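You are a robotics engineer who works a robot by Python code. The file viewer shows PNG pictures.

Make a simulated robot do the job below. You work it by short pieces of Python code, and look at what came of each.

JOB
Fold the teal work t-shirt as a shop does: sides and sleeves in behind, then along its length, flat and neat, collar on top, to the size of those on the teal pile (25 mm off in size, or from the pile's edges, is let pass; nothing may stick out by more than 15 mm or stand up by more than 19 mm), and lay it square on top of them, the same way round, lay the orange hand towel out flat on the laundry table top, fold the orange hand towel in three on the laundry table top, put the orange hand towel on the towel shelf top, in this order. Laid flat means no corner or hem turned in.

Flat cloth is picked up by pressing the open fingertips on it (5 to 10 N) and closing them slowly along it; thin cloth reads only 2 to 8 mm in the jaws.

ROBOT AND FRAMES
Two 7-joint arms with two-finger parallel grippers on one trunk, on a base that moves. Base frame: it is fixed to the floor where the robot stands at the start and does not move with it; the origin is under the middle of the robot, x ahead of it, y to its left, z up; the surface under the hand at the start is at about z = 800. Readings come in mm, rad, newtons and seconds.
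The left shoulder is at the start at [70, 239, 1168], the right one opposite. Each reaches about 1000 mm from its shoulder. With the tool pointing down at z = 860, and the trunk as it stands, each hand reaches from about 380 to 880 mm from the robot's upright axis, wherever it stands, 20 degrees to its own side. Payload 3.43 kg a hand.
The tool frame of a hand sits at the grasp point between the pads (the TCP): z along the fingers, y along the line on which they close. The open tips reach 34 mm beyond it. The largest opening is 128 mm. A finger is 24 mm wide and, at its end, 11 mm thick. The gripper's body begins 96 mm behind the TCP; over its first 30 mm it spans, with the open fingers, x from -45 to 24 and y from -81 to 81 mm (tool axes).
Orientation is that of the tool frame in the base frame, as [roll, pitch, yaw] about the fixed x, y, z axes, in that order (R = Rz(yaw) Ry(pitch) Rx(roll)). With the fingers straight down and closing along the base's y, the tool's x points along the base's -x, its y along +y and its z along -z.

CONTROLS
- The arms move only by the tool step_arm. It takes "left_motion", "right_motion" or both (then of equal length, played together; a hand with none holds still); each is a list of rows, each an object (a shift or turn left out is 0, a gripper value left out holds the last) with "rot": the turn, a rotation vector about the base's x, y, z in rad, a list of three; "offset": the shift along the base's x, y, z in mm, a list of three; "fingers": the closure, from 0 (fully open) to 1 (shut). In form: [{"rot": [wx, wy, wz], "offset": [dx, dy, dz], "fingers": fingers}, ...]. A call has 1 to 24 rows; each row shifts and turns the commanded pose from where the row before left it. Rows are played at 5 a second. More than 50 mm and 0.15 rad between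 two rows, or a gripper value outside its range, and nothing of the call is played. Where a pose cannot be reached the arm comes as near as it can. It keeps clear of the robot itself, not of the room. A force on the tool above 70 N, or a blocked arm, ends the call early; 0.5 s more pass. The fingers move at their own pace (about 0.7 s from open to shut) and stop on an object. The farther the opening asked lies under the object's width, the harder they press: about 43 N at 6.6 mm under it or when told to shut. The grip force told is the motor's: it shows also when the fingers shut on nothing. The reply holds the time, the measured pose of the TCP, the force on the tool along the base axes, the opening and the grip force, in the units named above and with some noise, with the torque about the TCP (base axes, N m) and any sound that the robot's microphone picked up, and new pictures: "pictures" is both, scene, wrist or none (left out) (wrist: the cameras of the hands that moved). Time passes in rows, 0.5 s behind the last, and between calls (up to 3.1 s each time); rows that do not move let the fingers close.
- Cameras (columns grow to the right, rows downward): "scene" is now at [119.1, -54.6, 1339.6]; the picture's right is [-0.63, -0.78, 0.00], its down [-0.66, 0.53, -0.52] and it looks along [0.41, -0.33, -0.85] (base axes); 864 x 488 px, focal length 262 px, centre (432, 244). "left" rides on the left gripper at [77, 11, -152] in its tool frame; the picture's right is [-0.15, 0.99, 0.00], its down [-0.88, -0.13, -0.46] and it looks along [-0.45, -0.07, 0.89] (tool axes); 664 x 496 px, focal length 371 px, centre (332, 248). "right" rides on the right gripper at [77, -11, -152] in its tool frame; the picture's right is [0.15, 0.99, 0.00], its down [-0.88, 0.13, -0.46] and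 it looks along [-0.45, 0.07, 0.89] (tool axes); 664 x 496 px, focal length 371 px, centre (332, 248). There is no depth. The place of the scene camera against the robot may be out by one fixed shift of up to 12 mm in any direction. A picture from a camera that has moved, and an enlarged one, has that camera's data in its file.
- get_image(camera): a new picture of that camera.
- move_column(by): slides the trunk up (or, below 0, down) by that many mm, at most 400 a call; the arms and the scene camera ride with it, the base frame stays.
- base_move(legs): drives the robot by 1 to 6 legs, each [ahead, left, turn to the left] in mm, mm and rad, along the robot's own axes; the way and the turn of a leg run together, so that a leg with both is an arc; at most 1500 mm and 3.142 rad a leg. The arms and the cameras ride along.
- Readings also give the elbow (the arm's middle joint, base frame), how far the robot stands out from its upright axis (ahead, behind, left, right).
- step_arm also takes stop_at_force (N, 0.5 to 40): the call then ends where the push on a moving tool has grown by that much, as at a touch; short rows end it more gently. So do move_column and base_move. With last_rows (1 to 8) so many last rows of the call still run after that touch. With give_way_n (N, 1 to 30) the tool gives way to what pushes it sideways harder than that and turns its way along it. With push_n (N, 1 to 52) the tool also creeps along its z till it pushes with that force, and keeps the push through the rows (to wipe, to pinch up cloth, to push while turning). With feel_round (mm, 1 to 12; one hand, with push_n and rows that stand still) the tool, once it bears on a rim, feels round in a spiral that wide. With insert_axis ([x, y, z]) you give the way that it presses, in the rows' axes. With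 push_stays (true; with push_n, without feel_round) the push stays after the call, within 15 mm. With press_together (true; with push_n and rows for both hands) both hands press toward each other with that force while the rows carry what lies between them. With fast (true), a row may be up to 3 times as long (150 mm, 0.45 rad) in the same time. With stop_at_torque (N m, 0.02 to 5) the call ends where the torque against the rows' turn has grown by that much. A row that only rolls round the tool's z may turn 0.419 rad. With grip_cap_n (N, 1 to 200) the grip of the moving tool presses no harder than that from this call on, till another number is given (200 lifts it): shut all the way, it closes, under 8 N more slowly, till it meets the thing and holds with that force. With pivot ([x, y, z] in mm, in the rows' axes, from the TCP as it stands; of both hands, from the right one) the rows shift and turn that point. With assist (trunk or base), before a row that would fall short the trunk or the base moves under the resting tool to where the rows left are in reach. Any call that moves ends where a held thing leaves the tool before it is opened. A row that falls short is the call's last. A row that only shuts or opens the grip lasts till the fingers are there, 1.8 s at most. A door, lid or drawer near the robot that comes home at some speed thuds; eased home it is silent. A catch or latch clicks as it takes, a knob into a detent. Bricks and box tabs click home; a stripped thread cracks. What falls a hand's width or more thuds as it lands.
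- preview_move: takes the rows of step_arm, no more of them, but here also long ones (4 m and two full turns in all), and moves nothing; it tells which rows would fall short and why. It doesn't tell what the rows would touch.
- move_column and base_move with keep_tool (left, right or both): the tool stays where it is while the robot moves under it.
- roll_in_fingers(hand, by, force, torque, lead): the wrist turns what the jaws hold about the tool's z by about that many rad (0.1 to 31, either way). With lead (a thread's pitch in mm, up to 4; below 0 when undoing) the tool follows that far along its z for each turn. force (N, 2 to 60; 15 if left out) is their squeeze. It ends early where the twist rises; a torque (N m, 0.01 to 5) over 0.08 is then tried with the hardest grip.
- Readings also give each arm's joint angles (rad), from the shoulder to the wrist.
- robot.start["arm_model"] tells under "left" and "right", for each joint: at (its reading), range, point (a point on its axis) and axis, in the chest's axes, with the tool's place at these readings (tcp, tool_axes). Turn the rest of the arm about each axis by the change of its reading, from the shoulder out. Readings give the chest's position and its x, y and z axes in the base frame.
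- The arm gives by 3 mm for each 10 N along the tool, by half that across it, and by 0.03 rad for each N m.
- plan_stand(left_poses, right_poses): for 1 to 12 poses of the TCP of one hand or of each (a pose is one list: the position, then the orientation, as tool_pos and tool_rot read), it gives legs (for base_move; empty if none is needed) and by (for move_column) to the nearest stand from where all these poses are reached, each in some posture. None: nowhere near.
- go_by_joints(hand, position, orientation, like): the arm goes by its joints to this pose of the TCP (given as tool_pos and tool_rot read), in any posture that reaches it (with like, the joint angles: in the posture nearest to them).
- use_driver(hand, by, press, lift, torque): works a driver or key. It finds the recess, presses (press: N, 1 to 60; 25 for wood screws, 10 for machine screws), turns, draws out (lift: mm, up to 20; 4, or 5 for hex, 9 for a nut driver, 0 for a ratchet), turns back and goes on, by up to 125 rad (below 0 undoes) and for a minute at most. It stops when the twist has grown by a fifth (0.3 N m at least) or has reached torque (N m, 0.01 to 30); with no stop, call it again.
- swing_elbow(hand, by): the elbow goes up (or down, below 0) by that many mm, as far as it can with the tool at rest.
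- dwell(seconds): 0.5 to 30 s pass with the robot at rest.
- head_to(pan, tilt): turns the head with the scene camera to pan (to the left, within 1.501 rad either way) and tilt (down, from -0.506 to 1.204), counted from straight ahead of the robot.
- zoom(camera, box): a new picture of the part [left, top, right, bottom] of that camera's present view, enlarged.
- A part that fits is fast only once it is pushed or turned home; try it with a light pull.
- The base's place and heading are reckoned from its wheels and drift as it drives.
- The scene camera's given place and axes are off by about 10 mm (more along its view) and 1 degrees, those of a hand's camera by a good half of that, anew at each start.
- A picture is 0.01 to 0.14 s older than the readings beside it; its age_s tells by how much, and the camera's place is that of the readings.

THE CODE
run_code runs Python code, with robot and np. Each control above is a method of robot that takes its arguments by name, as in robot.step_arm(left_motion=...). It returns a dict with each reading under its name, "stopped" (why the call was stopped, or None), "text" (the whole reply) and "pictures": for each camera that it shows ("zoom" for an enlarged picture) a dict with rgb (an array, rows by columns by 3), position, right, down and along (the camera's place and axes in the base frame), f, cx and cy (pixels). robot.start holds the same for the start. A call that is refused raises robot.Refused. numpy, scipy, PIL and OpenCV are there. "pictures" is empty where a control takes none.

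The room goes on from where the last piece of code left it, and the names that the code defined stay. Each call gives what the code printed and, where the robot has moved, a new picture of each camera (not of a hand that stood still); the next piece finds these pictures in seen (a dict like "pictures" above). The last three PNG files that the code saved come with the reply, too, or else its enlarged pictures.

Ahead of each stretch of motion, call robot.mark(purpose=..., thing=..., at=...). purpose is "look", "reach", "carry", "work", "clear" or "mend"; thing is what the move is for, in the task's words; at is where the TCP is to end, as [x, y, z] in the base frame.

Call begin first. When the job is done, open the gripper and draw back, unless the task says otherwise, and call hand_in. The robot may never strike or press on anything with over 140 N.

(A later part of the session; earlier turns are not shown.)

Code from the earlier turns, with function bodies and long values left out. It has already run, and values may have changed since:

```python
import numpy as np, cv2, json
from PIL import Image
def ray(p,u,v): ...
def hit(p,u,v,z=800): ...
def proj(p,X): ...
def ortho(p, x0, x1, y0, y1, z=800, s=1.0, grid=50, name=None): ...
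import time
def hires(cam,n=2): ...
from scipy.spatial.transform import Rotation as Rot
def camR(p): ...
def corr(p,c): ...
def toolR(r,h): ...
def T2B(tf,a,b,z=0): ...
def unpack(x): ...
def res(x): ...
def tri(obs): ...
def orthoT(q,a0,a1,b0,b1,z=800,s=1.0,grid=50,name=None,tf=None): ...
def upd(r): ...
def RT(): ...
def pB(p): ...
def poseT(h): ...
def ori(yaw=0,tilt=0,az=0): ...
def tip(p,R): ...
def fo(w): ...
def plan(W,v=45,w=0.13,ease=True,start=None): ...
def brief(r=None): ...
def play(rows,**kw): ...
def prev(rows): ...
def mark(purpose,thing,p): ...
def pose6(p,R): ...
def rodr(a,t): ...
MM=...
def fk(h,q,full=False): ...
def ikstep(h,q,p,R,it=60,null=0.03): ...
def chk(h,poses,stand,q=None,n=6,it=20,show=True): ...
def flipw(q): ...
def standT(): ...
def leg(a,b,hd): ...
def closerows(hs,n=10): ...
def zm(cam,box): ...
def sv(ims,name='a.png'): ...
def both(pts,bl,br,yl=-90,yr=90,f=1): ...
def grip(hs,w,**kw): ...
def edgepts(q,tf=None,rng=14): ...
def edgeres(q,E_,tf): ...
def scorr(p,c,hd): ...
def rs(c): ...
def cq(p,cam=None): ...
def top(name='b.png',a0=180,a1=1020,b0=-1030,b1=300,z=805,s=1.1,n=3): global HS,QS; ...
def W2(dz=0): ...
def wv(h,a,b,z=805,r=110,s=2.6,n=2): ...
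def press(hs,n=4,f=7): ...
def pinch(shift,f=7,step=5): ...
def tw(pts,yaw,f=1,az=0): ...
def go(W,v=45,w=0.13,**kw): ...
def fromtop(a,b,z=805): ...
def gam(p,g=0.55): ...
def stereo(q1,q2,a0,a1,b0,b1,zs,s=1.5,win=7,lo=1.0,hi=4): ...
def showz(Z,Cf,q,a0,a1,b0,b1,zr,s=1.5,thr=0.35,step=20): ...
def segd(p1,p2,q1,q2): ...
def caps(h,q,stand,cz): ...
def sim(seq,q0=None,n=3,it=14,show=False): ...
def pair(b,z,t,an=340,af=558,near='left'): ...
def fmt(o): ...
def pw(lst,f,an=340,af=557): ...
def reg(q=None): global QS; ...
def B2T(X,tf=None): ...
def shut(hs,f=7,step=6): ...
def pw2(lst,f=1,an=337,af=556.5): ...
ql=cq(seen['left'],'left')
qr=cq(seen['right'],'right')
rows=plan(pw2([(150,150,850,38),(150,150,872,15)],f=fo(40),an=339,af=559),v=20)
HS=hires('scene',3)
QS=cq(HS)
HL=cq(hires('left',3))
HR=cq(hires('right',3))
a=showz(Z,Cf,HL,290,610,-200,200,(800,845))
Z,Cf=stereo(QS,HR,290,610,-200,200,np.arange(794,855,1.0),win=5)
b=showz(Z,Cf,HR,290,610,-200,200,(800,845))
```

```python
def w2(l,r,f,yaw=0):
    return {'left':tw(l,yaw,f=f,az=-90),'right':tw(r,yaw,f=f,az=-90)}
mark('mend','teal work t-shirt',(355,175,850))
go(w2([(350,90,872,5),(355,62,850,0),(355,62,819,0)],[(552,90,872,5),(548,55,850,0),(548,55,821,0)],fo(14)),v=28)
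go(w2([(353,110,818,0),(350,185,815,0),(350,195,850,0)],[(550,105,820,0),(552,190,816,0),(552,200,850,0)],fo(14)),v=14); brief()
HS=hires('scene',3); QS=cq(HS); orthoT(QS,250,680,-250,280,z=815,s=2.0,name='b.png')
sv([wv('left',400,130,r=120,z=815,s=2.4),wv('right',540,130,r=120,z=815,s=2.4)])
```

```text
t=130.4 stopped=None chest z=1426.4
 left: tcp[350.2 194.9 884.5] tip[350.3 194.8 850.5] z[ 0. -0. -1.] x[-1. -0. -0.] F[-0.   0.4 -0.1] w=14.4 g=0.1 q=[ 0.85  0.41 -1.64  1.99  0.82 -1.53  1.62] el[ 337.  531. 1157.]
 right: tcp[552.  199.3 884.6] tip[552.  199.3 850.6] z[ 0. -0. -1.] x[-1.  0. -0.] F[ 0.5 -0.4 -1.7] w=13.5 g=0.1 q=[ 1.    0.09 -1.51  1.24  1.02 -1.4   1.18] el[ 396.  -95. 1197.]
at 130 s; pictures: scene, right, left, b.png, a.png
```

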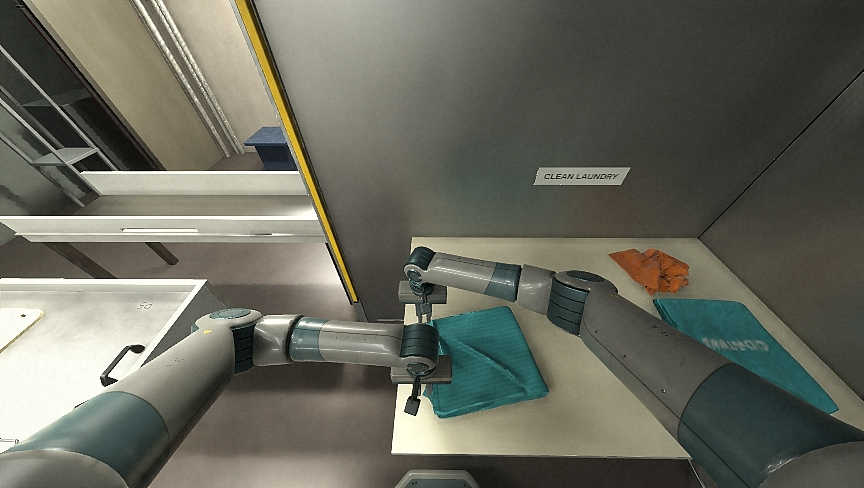

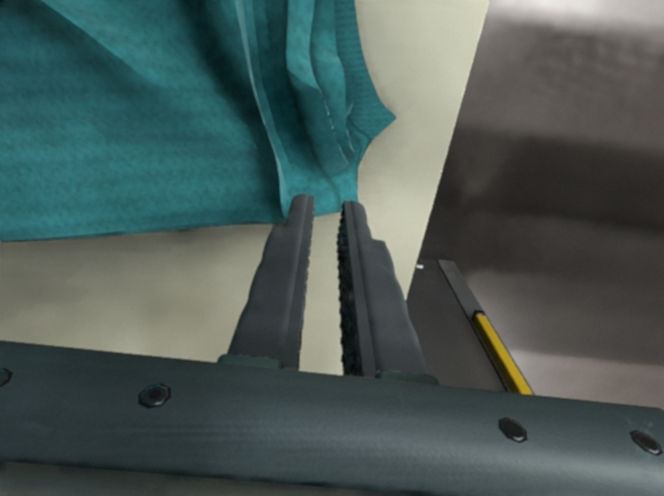

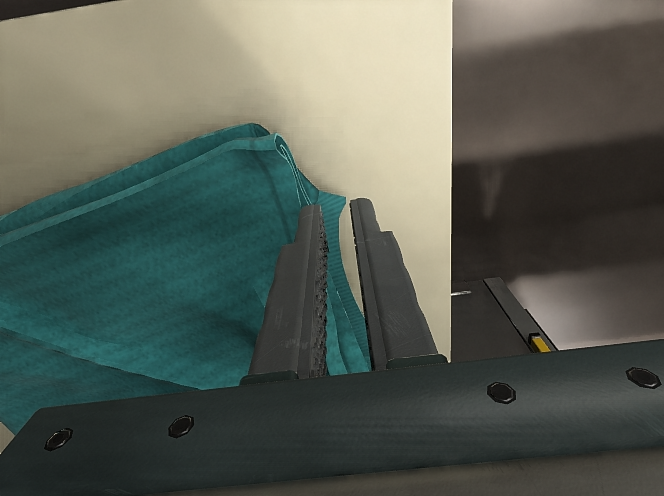

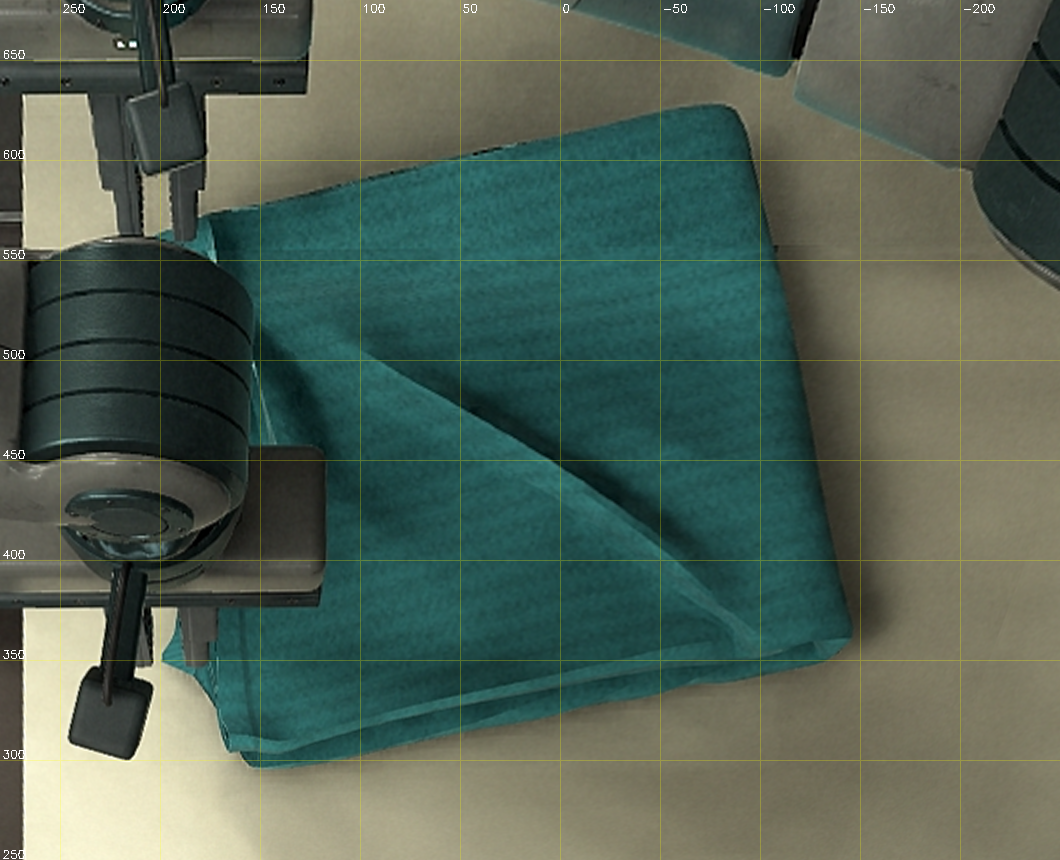

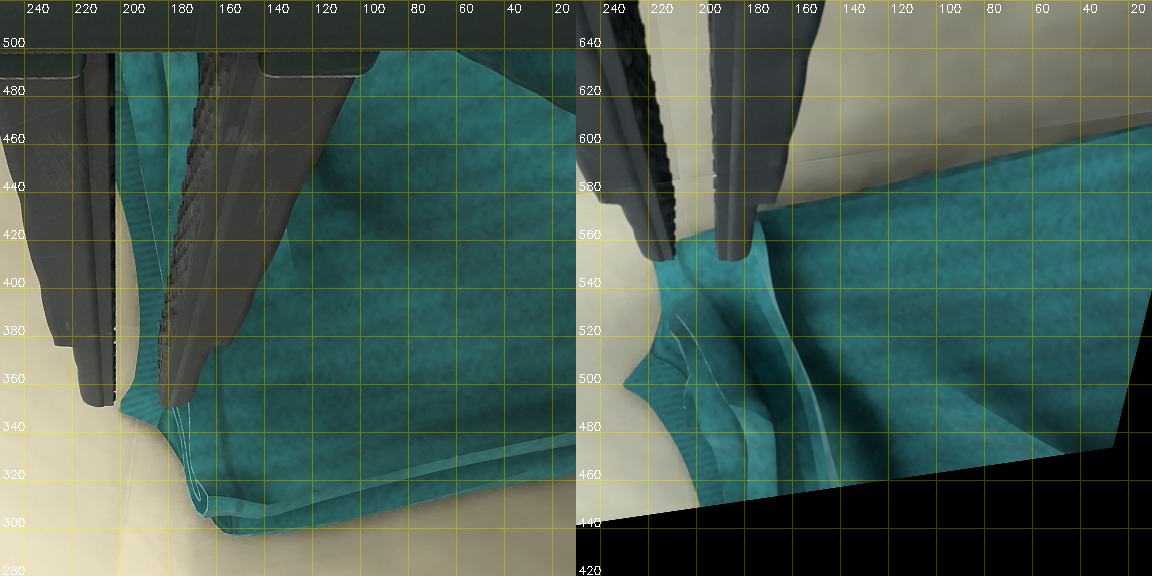

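```python
Image.fromarray(gam(hires('right',2),0.8)).save('a.png')
Image.fromarray(gam(zm('left',[220,100,440,400]),0.8)).save('b.png')
HL=cq(hires('left',3)); HR=cq(hires('right',3))
Z,Cf=stereo(QS,HL,290,640,-160,240,np.arange(794,860,1.0),win=5); a=showz(Z,Cf,HL,290,640,-160,240,(800,845))
Z,Cf=stereo(QS,HR,290,640,-160,240,np.arange(794,860,1.0),win=5); b=showz(Z,Cf,HR,290,640,-160,240,(800,845))
Image.fromarray(np.vstack([a,b])).save('c.png')
```

```text
at 130 s; pictures: a.png, b.png, c.png
```

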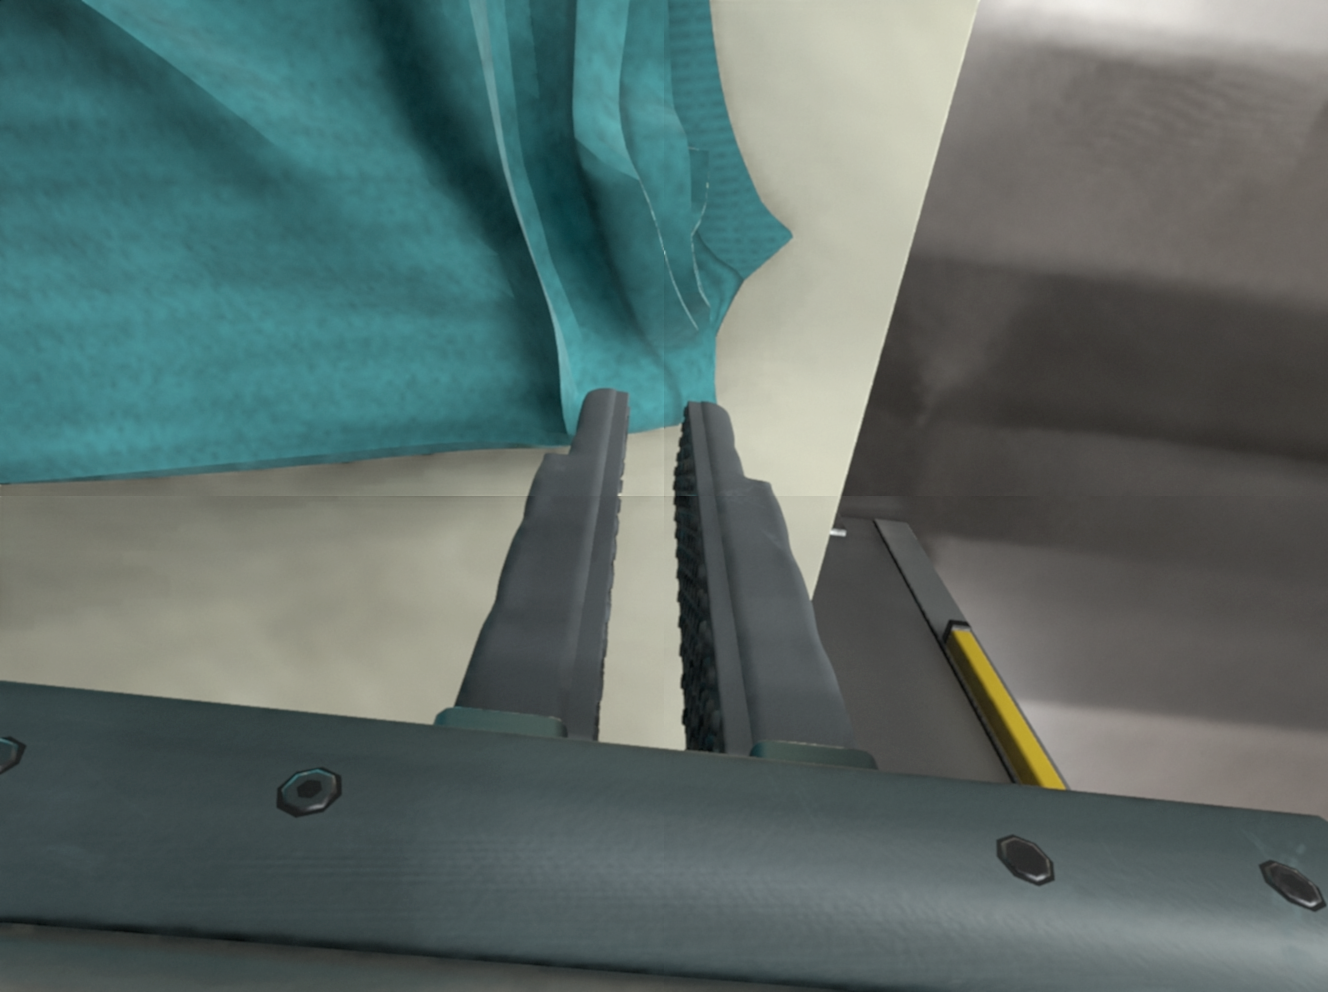

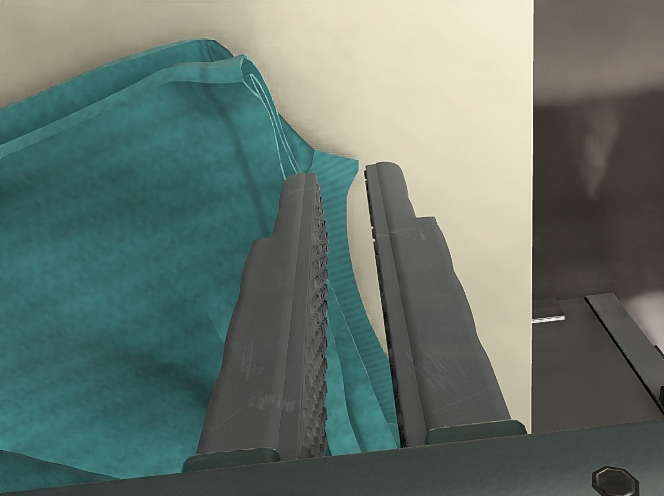

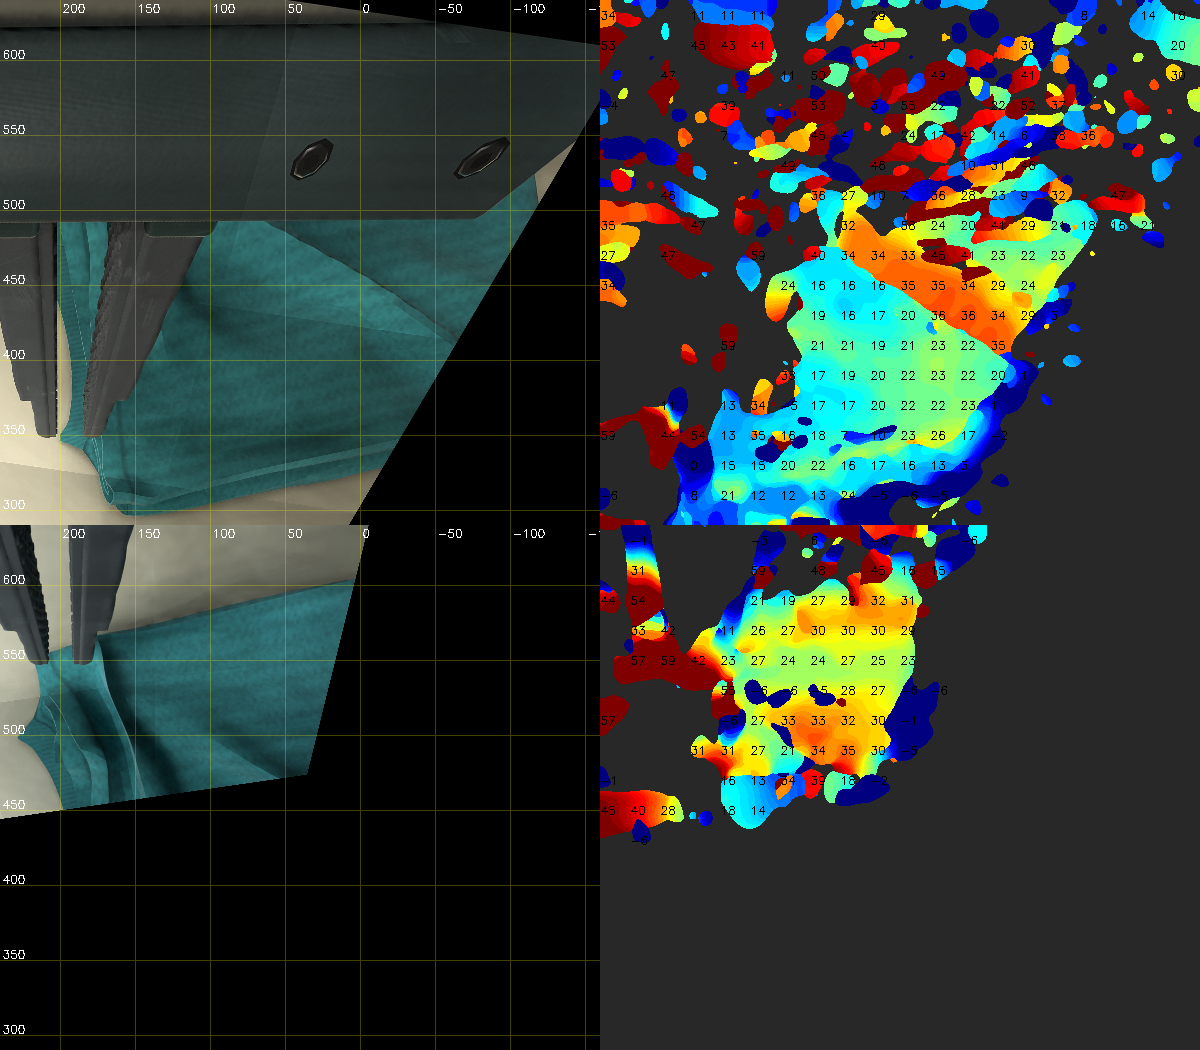

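```python
def gR(phi,pitch,yaw):
    """tool for the edge hold. pitch: deg that the held cloth's length axis points below the level (0 at the table edge, 90 hanging, 180 laid the other way); yaw: turn of the pair"""
    Rg=Rot.from_euler('z',phi,degrees=True).as_matrix()@ori(0,90,-90)
    return Rot.from_euler('z',yaw,degrees=True).as_matrix()@Rot.from_euler('x',pitch,degrees=True).as_matrix()@Rg
PH={'left':35,'right':25}; HW=116
def hold(c,pitch,yaw,hw=None):
    hw=hw or HW; u=Rot.from_euler('z',yaw,degrees=True).apply([1,0,0]); o={}
    for h,sg in(('left',-1),('right',1)):
        R=gR(PH[h],pitch,yaw); o[h]=(tip(np.array(c,float)+sg*hw*u,R),R)
    return o
print(gR(25,10,0).round(2),gR(25,125,-90).round(2))
for st,cz in [((-40,450,0),1427),((-40,520,0),1427),((-40,520,0),1300),((-100,520,0),1300),((-40,600,0),1300),((-40,560,-0.2),1350),((-100,480,0.15),1300)]:
    seq=[(st,cz,hold((440,330,900),60,0)),(st,cz,hold((440,330,810),10,0)),(st,cz,hold((440,280,805),10,0)),(st,cz,hold((440,280,950),45,0)),(st,cz,hold((470,300,1200),85,-20)),(st,cz,hold((600,st[1]-50,1230),95,-62))]
    print(st,cz,fmt(sim(seq)[0]))
```

```text
[[-0.91 -0.    0.42]
 [-0.42  0.17 -0.89]
 [-0.07 -0.98 -0.16]] [[ 0.24  0.82  0.52]
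 [ 0.91  0.   -0.42]
 [-0.35  0.57 -0.74]]
(-40, 450, 0) 1427 [(0, 0.28, 'r6', 89), (30, 0.0, 'r2', 57), (8, 0.02, 'r2', 68), (903, 0.07, 'r6', 221), (13, 0.0, 'l6', 90), (0, 0.37, 'l4', 89)]
(-40, 520, 0) 1427 [(0, 0.3, 'r6', 89), (0, 0.17, 'r2', 59), (0, 0.24, 'r6', 39), (0, 0.29, 'r2', -81), (71, 0.0, 'l6', -44), (86, 0.0, 'r2', 90)]
(-40, 520, 0) 1300 [(0, 0.24, 'l6', 89), (15, 0.0, 'r6', 90), (13, 0.0, 'r6', 90), (0, 0.21, 'r6', 89), (0, 0.29, 'l2', 89), (0, 0.36, 'r6', 89)]
(-100, 520, 0) 1300 [(0, 0.33, 'l6', 89), (17, 0.0, 'r6', 63), (24, 0.0, 'r6', 44), (0, 0.18, 'r6', 89), (0, 0.37, 'l2', 89), (0, 0.34, 'r6', 89)]
(-40, 600, 0) 1300 [(0, 0.22, 'l2', 89), (12, 0.0, 'r6', 90), (16, 0.0, 'r6', 90), (0, 0.15, 'l2', 89), (0, 0.13, 'l2', 71), (0, 0.35, 'r6', 89)]
(-40, 560, -0.2) 1350 [(0, 0.33, 'r6', 89), (0, 0.04, 'r6', 31), (0, 0.28, 'r6', -29), (0, 0.2, 'r2', -67), (252, 0.0, 'l2', -38), (276, 0.0, 'l2', 65)]
(-100, 480, 0.15) 1300 [(0, 0.3, 'r6', 89), (15, 0.0, 'r6', 91), (13, 0.0, 'r6', 90), (0, 0.21, 'r6', 89), (0, 0.34, 'l2', 89), (0, 0.31, 'r6', 89)]
at 130 s; pictures: none, as the robot has not moved
```

```python
def best(h,p,R,stand,cz,seeds):
    Rz=Rot.from_euler('z',-stand[2]).as_matrix(); pc=Rz@(np.array(p,float)-[stand[0],stand[1],cz])-[4,0,0]; o=(-1,None)
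    for s_ in seeds:
        q,e,er=ikstep(h,s_,pc,Rz@R,60)
        if e+100*er<1.5:
            m=np.minimum(q-MM[h]['rng'][:,0],MM[h]['rng'][:,1]-q).min()
            if m>o[0]: o=(m,q)
    return o
sR=[[1.0,0.1,-1.5,1.2,1.0,-1.4,1.2],[1.2,0.1,-2.2,1.0,1.0,-1.7,0.5],[0.6,0.1,-0.8,1.0,0.3,-1.7,0.5]]
t=time.time()
for ph in(25,40):
  for st in[(-40,480,0),(-40,560,0),(-40,640,0),(-40,560,-0.25)]:
    o=[]
    for cz in(1300,1380,1450):
        for pit in(10,20):
            R=gR(ph,pit,0); o.append(round(float(best('right',tip((560,278,805),R),R,st,cz,sR)[0]),2))
    print(ph,st,o)
print(time.time()-t)
PH={'left':40,'right':35}
for st,cz in[((-60,-400,-0.5),1427),((-60,-400,-0.3),1427),((-100,-380,-0.5),1427),((-40,-440,-0.4),1450),((-60,-350,-0.6),1380)]:
    seq=[(st,cz,hold((520,-600,1230),95,-80))]+[(st,cz,hold((a,-725,z),p,-92)) for a,z,p in[(660,1175,100),(500,1010,115),(345,860,128),(290,900,125)]]
    print(st,cz); o,q=sim(seq,q0={'left':[1,0.5,-1.5,1.8,0.8,-1.4,0.3],'right':[1,0.5,-1.5,1.8,0.8,-1.4,1.5]},show=True)
```

```text
25 (-40, 480, 0) [0.2, 0.21, 0.21, 0.24, -1.0, 0.29]
25 (-40, 560, 0) [0.3, 0.3, 0.32, 0.35, 0.34, 0.39]
25 (-40, 640, 0) [0.4, 0.41, 0.44, 0.47, 0.45, 0.51]
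25 (-40, 560, -0.25) [0.25, 0.24, 0.23, 0.3, -1.0, 0.16]
40 (-40, 480, 0) [0.34, 0.35, 0.39, 0.38, 0.34, 0.42]
40 (-40, 560, 0) [0.45, 0.46, 0.47, 0.5, 0.46, 0.51]
40 (-40, 640, 0) [0.59, 0.61, 0.61, 0.65, 0.59, 0.66]
40 (-40, 560, -0.25) [0.43, 0.48, 0.39, 0.46, 0.25, 0.38]
2.1689579486846924
(-60, -400, -0.5) 1427
[ -60.  -400.    -0.5] 1427 (0, np.float64(0.11), 'l4', 69) elbows [ 473.   14. 1373.] [ 271. -806. 1530.] [ 1.2  1.1 -1.1  2.4  1.3 -1.1  0.3] [ 1.8 -0.  -1.9  1.5  1.4 -1.7  2.4]
[ -60.  -400.    -0.5] 1427 (0, np.float64(0.28), 'r2', 69) elbows [ 523. -119. 1330.] [ 297. -772. 1415.] [ 1.2  0.8 -1.2  1.7  1.4 -1.  -0.4] [ 1.5 -0.1 -1.6  0.7  1.  -1.6  2. ]
[ -60.  -400.    -0.5] 1427 (0, np.float64(0.19), 'r6', 69) elbows [ 456.  -96. 1194.] [ 141. -889. 1186.] [ 0.8  0.8 -1.2  2.1  0.4 -1.   0.1] [ 0.9  0.3 -1.3  1.7  0.2 -1.8  2.3]
[ -60.  -400.    -0.5] 1427 (0, np.float64(0.49), 'l4', 69) elbows [ 287.  -99. 1051.] [-124. -725. 1007.] [ 0.2  0.5 -1.3  2.  -0.4 -1.   0.2] [ 0.   0.2 -0.6  1.9 -0.6 -1.3  2. ]
[ -60.  -400.    -0.5] 1427 (0, np.float64(0.33), 'l4', 69) elbows [ 237. -100. 1033.] [-163. -657. 1002.] [ 0.1  0.5 -1.2  2.2 -0.4 -1.1  0. ] [-0.2  0.1 -0.4  2.1 -0.6 -1.3  1.7]
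(-60, -400, -0.3) 1427
[ -60.  -400.    -0.3] 1427 (0, np.float64(0.26), 'l4', 69) elbows [ 452.   11. 1359.] [ 307. -830. 1546.] [ 1.3  0.9 -1.2  2.3  1.3 -1.2  0.3] [ 1.9  0.2 -1.9  1.7  1.4 -1.7  2.5]
[ -60.  -400.    -0.3] 1427 (0, np.float64(0.35), 'r6', 69) elbows [ 492. -132. 1326.] [ 323. -835. 1436.] [ 1.3  0.5 -1.2  1.5  1.4 -1.1 -0.5] [ 1.6  0.2 -1.8  1.1  1.1 -1.7  2.2]
[ -60.  -400.    -0.3] 1427 (0, np.float64(0.12), 'r6', 69) elbows [ 416.  -95. 1179.] [ 168. -920. 1191.] [ 0.8  0.5 -1.3  2.   0.5 -1.  -0. ] [ 0.9  0.5 -1.2  1.8  0.3 -1.9  2.4]
[ -60.  -400.    -0.3] 1427 (0, np.float64(0.53), 'r4', 69) elbows [ 236.  -93. 1039.] [-123. -736. 1012.] [ 0.3  0.4 -1.3  1.9 -0.3 -0.9 -0. ] [-0.1  0.3 -0.4  2.  -0.6 -1.3  2. ]
[ -60.  -400.    -0.3] 1427 (0, np.float64(0.32), 'r4', 69) elbows [ 190.  -97. 1023.] [-166. -663. 1011.] [ 0.2  0.4 -1.2  2.1 -0.3 -1.1 -0.1] [-0.3  0.1 -0.2  2.2 -0.6 -1.3  1.7]
(-100, -380, -0.5) 1427
[-100.  -380.    -0.5] 1427 (0, np.float64(0.25), 'l4', 69) elbows [ 445.   13. 1369.] [ 239. -780. 1505.] [ 1.3  1.1 -1.1  2.3  1.3 -1.1  0.3] [ 1.8 -0.  -1.8  1.3  1.3 -1.7  2.2]
[-100.  -380.    -0.5] 1427 (11, np.float64(0.09), 'r2', 70) elbows [ 490. -133. 1328.] [ 274. -670. 1408.] [ 1.2  0.7 -1.2  1.5  1.4 -1.  -0.5] [ 1.5 -0.3 -1.6  0.2  0.9 -1.4  1.8]
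[-100.  -380.    -0.5] 1427 (0, np.float64(0.28), 'r6', 69) elbows [ 425.  -94. 1198.] [ 121. -861. 1198.] [ 0.8  0.7 -1.2  2.   0.5 -0.9  0. ] [ 1.   0.3 -1.3  1.5  0.2 -1.7  2.3]
[-100.  -380.    -0.5] 1427 (0, np.float64(0.56), 'l4', 69) elbows [ 267.  -97. 1056.] [-124. -723. 1011.] [ 0.3  0.5 -1.2  2.  -0.3 -0.9  0.1] [ 0.1  0.2 -0.6  1.8 -0.5 -1.3  2. ]
[-100.  -380.    -0.5] 1427 (0, np.float64(0.39), 'l4', 69) elbows [ 229.  -98. 1039.] [-163. -658. 1000.] [ 0.2  0.5 -1.2  2.1 -0.3 -1.1  0. ] [-0.1  0.1 -0.4  2.  -0.5 -1.3  1.7]
(-40, -440, -0.4) 1450
[ -40.  -440.    -0.4] 1450 (0, np.float64(0.09), 'l4', 69) elbows [ 453.   16. 1381.] [ 321. -835. 1556.] [ 1.2  1.1 -1.2  2.4  1.2 -1.1  0.3] [ 1.8  0.  -1.9  1.6  1.4 -1.7  2.6]
[ -40.  -440.    -0.4] 1450 (0, np.float64(0.34), 'r6', 69) elbows [ 514. -121. 1336.] [ 330. -847. 1443.] [ 1.2  0.7 -1.2  1.7  1.4 -1.  -0.4] [ 1.6  0.1 -1.7  1.1  1.1 -1.7  2.3]
[ -40.  -440.    -0.4] 1450 (0, np.float64(0.09), 'r6', 69) elbows [ 430.  -94. 1195.] [ 165. -915. 1172.] [ 0.7  0.7 -1.2  2.1  0.4 -1.   0. ] [ 0.8  0.4 -1.2  1.8  0.1 -1.9  2.4]
[ -40.  -440.    -0.4] 1450 (0, np.float64(0.53), 'l4', 69) elbows [ 248.  -97. 1068.] [-124. -729. 1027.] [ 0.1  0.5 -1.2  2.  -0.4 -0.9  0.1] [-0.2  0.2 -0.5  1.9 -0.7 -1.3  2.1]
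[ -40.  -440.    -0.4] 1450 (0, np.float64(0.36), 'l4', 69) elbows [ 207.  -94. 1057.] [-170. -676. 1034.] [ 0.   0.5 -1.2  2.2 -0.4 -1.  -0. ] [-0.3  0.1 -0.4  2.1 -0.7 -1.3  1.8]
(-60, -350, -0.6) 1380
[ -60.  -350.    -0.6] 1380 (0, np.float64(0.11), 'l4', 69) elbows [ 517.    3. 1354.] [ 231. -770. 1505.] [ 1.4  1.1 -1.1  2.4  1.3 -1.2  0.5] [ 1.9 -0.1 -1.8  1.4  1.4 -1.7  2.2]
[ -60.  -350.    -0.6] 1380 (0, np.float64(0.07), 'r2', 69) elbows [ 552. -113. 1314.] [ 285. -668. 1387.] [ 1.3  0.8 -1.2  1.7  1.4 -1.1 -0.3] [ 1.6 -0.3 -1.5  0.3  0.9 -1.5  1.7]
[ -60.  -350.    -0.6] 1380 (0, np.float64(0.26), 'r6', 69) elbows [ 507. -105. 1184.] [ 126. -868. 1192.] [ 0.9  0.8 -1.3  2.2  0.5 -1.1  0.3] [ 1.1  0.3 -1.3  1.6  0.4 -1.8  2.3]
[ -60.  -350.    -0.6] 1380 (0, np.float64(0.4), 'l4', 69) elbows [ 346. -114. 1014.] [-119. -733.  978.] [ 0.3  0.5 -1.3  2.1 -0.4 -1.2  0.2] [ 0.2  0.3 -0.7  1.9 -0.4 -1.4  2. ]
[ -60.  -350.    -0.6] 1380 (0, np.float64(0.26), 'l4', 69) elbows [ 271. -118.  979.] [-147. -645.  956.] [ 0.1  0.4 -1.1  2.3 -0.4 -1.3  0. ] [-0.   0.2 -0.4  2.1 -0.4 -1.4  1.6]
at 130 s; pictures: none, as the robot has not moved
```

```python
u_=np.array([0.98,0.2]); v_=np.array([-0.2,0.98])
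pn=np.array([298,157])+30*u_-25*v_; pf=np.array([557,209])-30*u_-25*v_; print(pn,pf,np.linalg.norm(pf-pn))
mark('work','teal work t-shirt',(345,266,842))
go({'left':tw([(*pn,845,0),(*pn,817,0)],11.5,f=1),'right':tw([(*pf,845,0),(*pf,818,0)],11.5,f=1)},v=25)
press(('left','right'),n=5,f=5); brief()
zl=poseT('left')[0][2]; zr=poseT('right')[0][2]; d=np.linalg.norm(pf-pn)
rows=plan({'left':[((345,250,zl),ori(0),1)],'right':[((345+d,250,zr),ori(0),1)]},v=12)
if 'every row' in prev(rows)['text']: play(rows,push_n=5)
brief()
HS=hires('scene',3); QS=cq(HS); orthoT(QS,250,680,-150,360,z=815,s=2.0,name='b.png')
sv([wv('left',380,240,r=110,z=805,s=2.6),wv('right',540,240,r=110,z=805,s=2.6)])
```

```text
[332.4 138.5] [532.6 178.5] 204.1569004466908
t=133.5 stopped=None chest z=1425.9
 left: tcp[331.3 137.8 845.1] tip[331.3 137.9 811.1] z[ 0.  0. -1.] x[-0.98 -0.19 -0.  ] F[ 0.6 -0.3  1.8] w=0.0 g=33.2 q=[ 0.75  0.27 -1.63  1.85  0.73 -1.54  1.81] el[ 320.  473. 1117.]
 right: tcp[532.9 178.5 843.5] tip[533.  178.6 809.5] z[ 0.  0. -1.] x[-0.98 -0.2  -0.  ] F[-0.2 -0.1  4. ] w=0.0 g=32.3 q=[ 0.96  0.13 -1.56  1.26  1.   -1.33  1.  ] el[ 384. -111. 1179.]
11 rows: every row is in reach
t=136.3 stopped=None chest z=1425.8
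 left: tcp[345.4 250.1 842.3] tip[345.3 249.9 808.3] z[-0.   -0.01 -1.  ] x[-1. -0.  0.] F[ 0.1 -2.2  4.6] w=0.0 g=33.1 q=[ 0.79  0.53 -1.65  1.96  0.76 -1.42  1.53] el[ 306.  578. 1152.]
 right: tcp[549.7 248.9 843. ] tip[549.6 248.9 809. ] z[-0. -0. -1.] x[-1. -0.  0.] F[-0.3 -2.2  5.5] w=0.0 g=31.9 q=[ 0.95 -0.06 -1.5   1.    0.98 -1.33  1.11] el[ 380.  -29. 1179.]
at 140 s; pictures: scene, right, left, b.png, a.png
```

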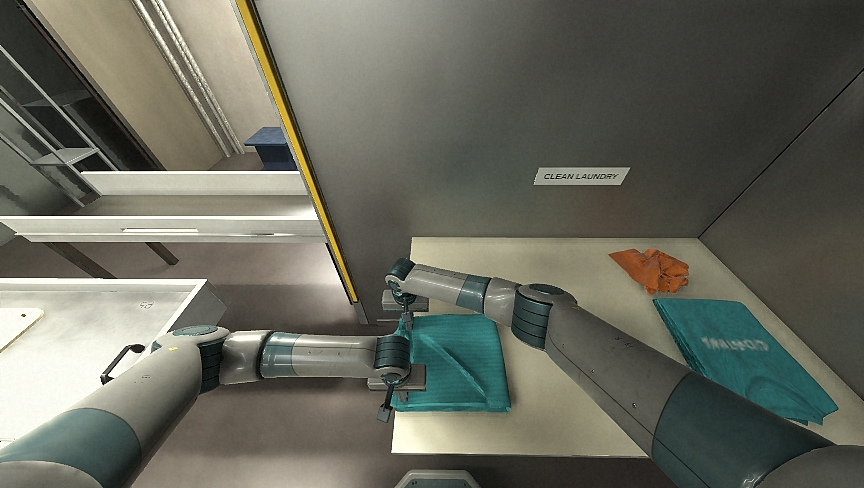

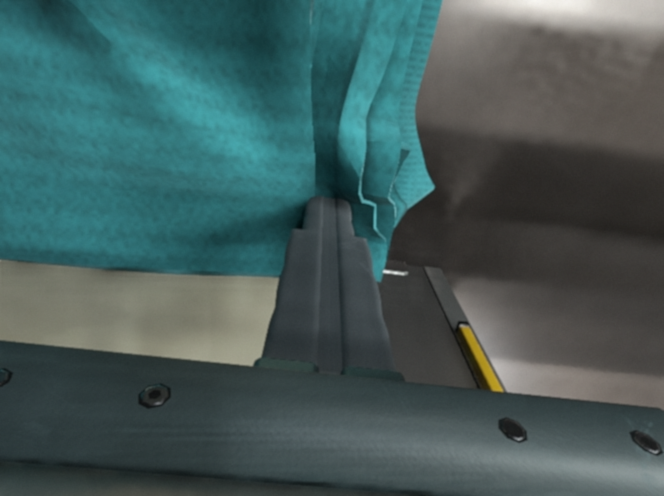

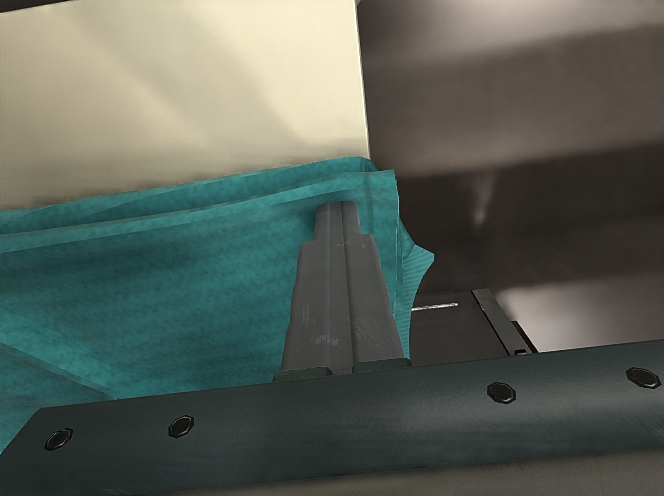

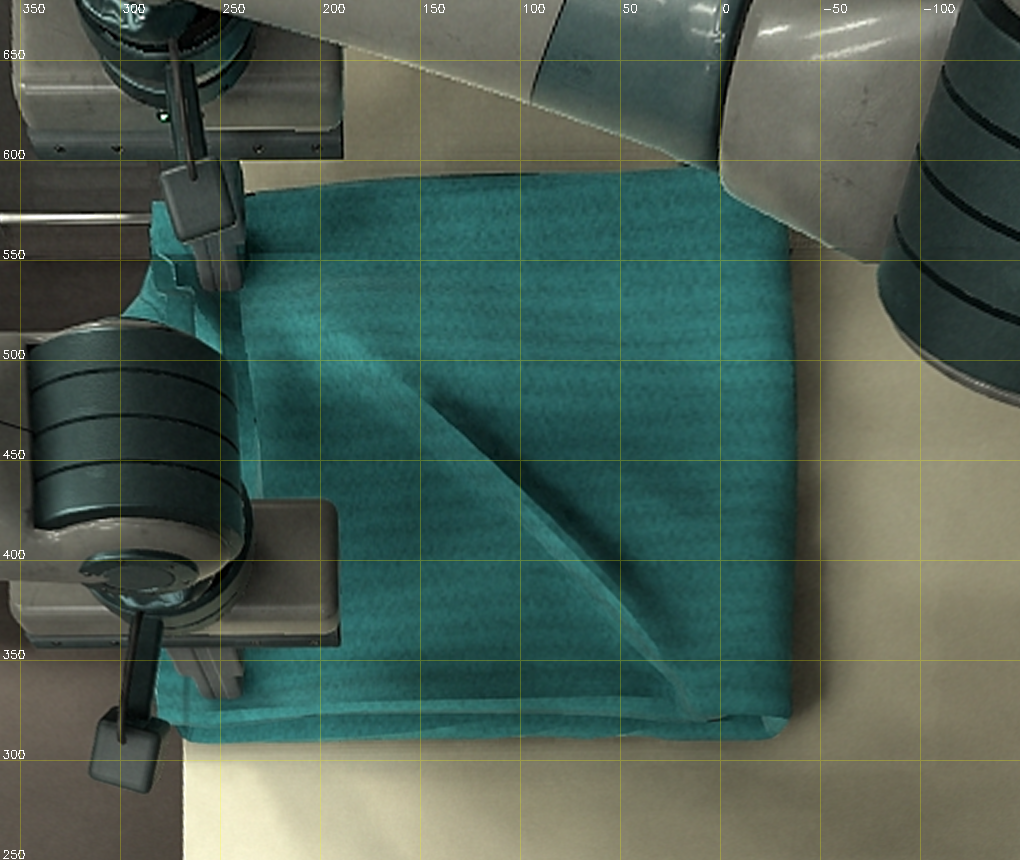

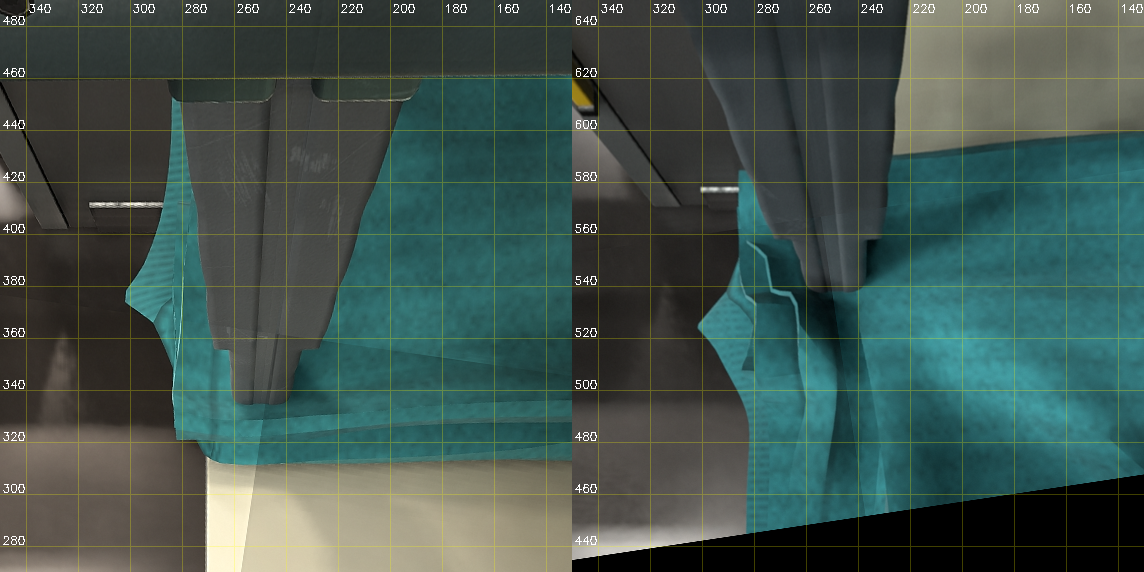

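```python
mark('mend','teal work t-shirt',(322,283,842))
go({'left':tw([(345,252,828,0),(326,300,828,0),(322,303,808,0)],0),'right':tw([(550,251,832,0),(572,302,830,0),(576,305,808,0)],0)},v=18)
go({'left':tw([(322,283,808.5,0)],0),'right':tw([(576,283,808.5,0)],0)},v=6)
go({'left':tw([(323,286,830,0),(343,252,832,0)],0),'right':tw([(575,286,832,0),(555,252,834,0)],0)},v=18); brief()
HS=hires('scene',3); QS=cq(HS); orthoT(QS,250,680,-150,360,z=815,s=1.6,name='b.png')
sv([wv('left',350,250,r=70,z=810,s=4),wv('right',550,250,r=70,z=810,s=4)])
```

```text
t=146.4 stopped=None chest z=1425.9
 left: tcp[342.9 252.2 865.9] tip[343.  252.2 831.9] z[ 0.  0. -1.] x[-1.    0.01 -0.  ] F[-0.1  0.4 -0.1] w=0.0 g=33.3 q=[ 0.81  0.54 -1.64  2.03  0.77 -1.48  1.55] el[ 310.  583. 1159.]
 right: tcp[555.4 252.  868.1] tip[555.5 251.8 834.1] z[ 0.   -0.01 -1.  ] x[-1.    0.01 -0.  ] F[ 1.1  0.  -1.7] w=0.0 g=31.7 q=[ 0.98 -0.06 -1.48  1.04  0.99 -1.38  1.14] el[ 387.  -32. 1189.]
at 146 s; pictures: scene, right, left, b.png, a.png
```

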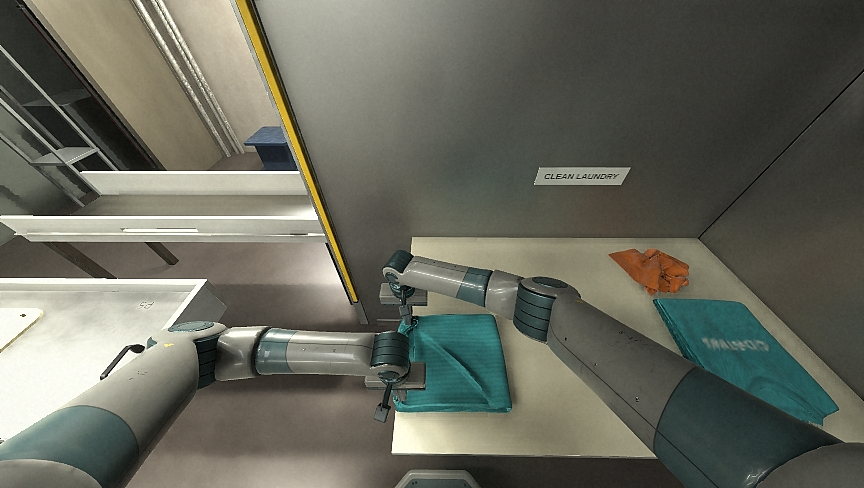

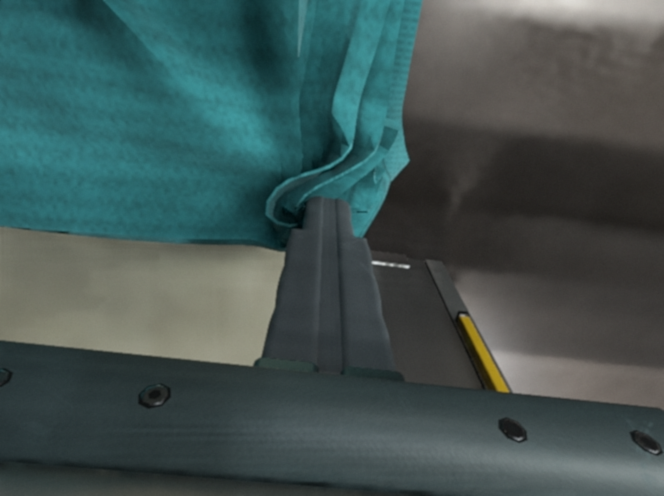

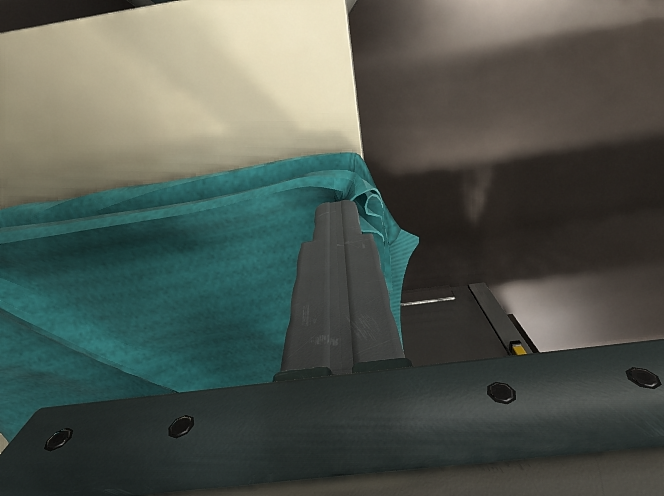

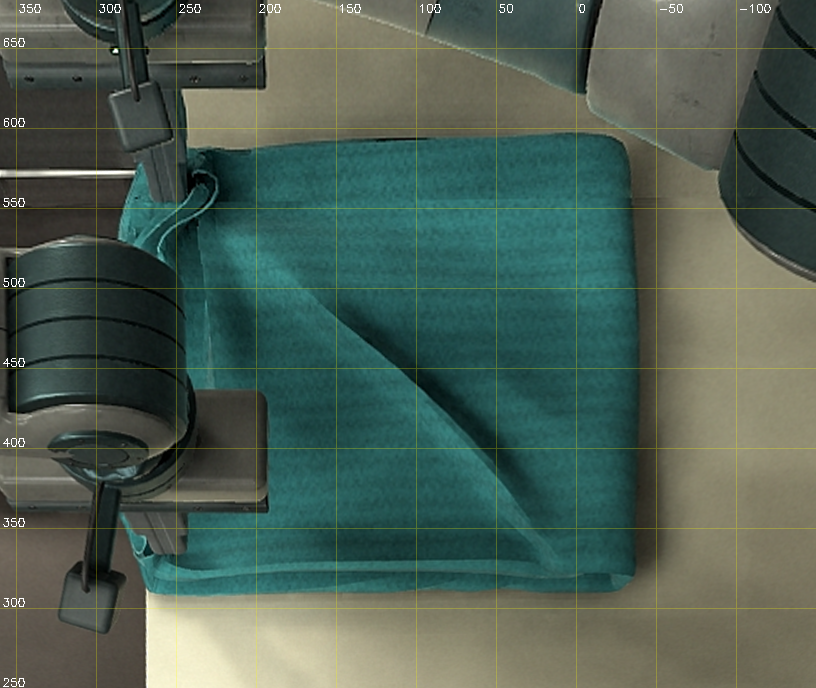

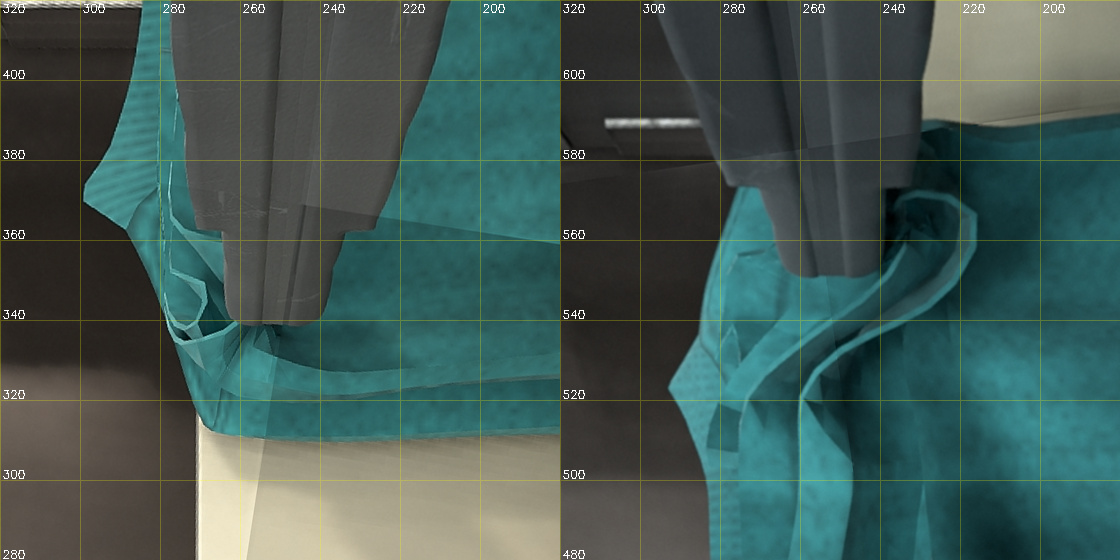

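```python
go({'left':tw([(343,300,838,0)],0,f=fo(14)),'right':tw([(556,300,838,0)],0,f=fo(14))},v=15); brief()
HS=hires('scene',3); QS=cq(HS)
sv([wv('left',350,260,r=70,z=815,s=4),wv('right',550,260,r=70,z=815,s=4)],'a.png')
sv([zm('left',[190,130,370,265]),zm('right',[150,100,370,265]),zm('scene',[395,305,450,345])],'b.png')
```

```text
t=148.2 stopped=None chest z=1426.4
 left: tcp[343.5 299.3 872.6] tip[343.5 299.1 838.6] z[ 0.   -0.01 -1.  ] x[-1. -0.  0.] F[ 0.2 -0.3  0. ] w=15.0 g=0.0 q=[ 0.82  0.66 -1.64  2.08  0.78 -1.42  1.51] el[ 295.  627. 1181.]
 right: tcp[556.  299.8 872. ] tip[555.8 299.7 838. ] z[-0.01 -0.   -1.  ] x[-1.   -0.01  0.01] F[ 0.8 -0.1 -1.7] w=15.0 g=0.0 q=[ 0.98 -0.18 -1.47  0.88  0.99 -1.36  1.09] el[ 380.   22. 1198.]
at 148 s; pictures: scene, right, left, a.png
```

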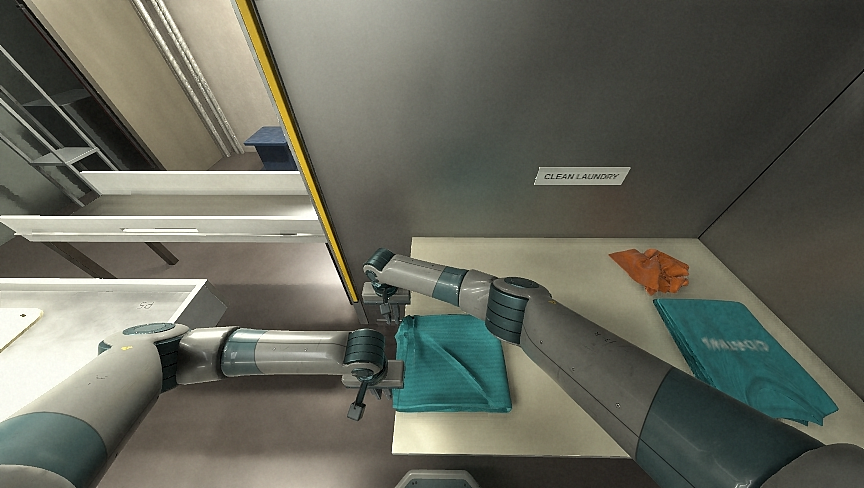

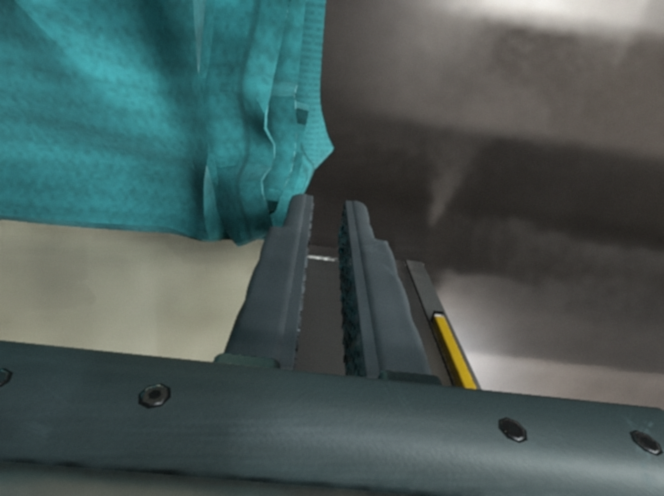

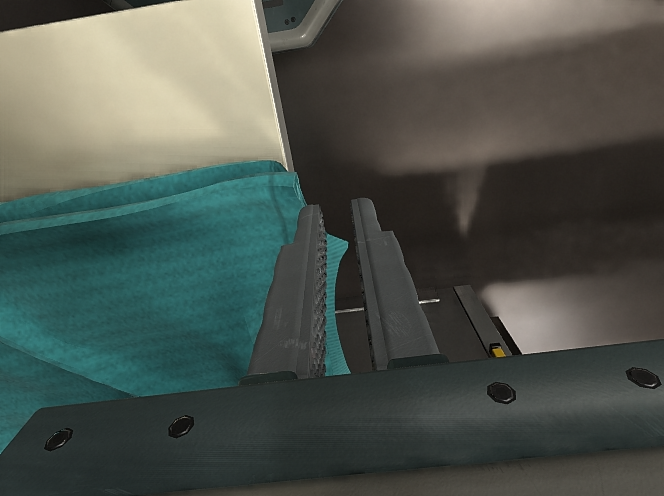

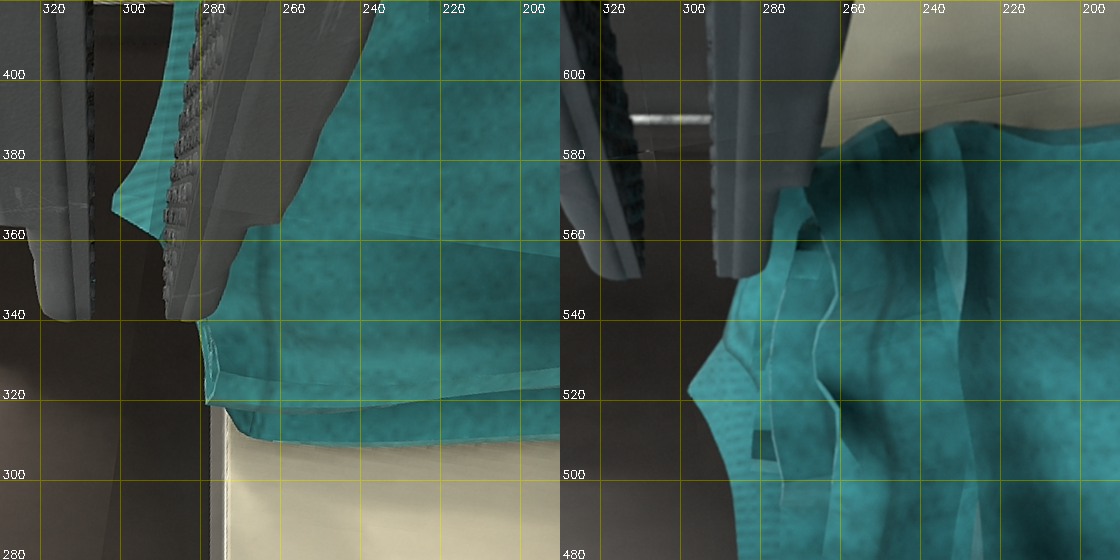

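```python
mark('work','teal work t-shirt',(345,243,842))
f=fo(15)
go({'left':tw([(343,285,852,0),(345,225,850,0),(345,218,816,0)],0,f=f),'right':tw([(556,285,855,0),(556,205,853,0),(556,197,818,0)],0,f=f)},v=25)
press(('left','right'),n=5,f=5)
zl=poseT('left')[0]; zr=poseT('right')[0]
play(plan({'left':[(zl+[0,25,0],None,f)],'right':[(zr+[0,27,0],None,f)]},v=8),push_n=5); brief()
HS=hires('scene',3); QS=cq(HS)
sv([wv('left',350,260,r=70,z=808,s=4),wv('right',550,260,r=70,z=808,s=4)],'a.png')
```

```text
t=153.6 stopped=None chest z=1426.5
 left: tcp[344.1 242.7 843.9] tip[344.1 242.8 809.9] z[-0.  0. -1.] x[-1. -0.  0.] F[ 0.  -1.3  3.3] w=15.0 g=0.1 q=[ 0.78  0.51 -1.65  1.96  0.75 -1.44  1.54] el[ 307.  571. 1150.]
 right: tcp[555.7 222.7 842.8] tip[555.9 222.7 808.8] z[ 0.  0. -1.] x[-1.    0.01 -0.  ] F[ 0.8 -3.4  4.4] w=15.0 g=0.3 q=[ 0.93 -0.   -1.47  1.05  0.96 -1.34  1.1 ] el[ 379.  -53. 1175.]
at 154 s; pictures: scene, right, left, a.png
```

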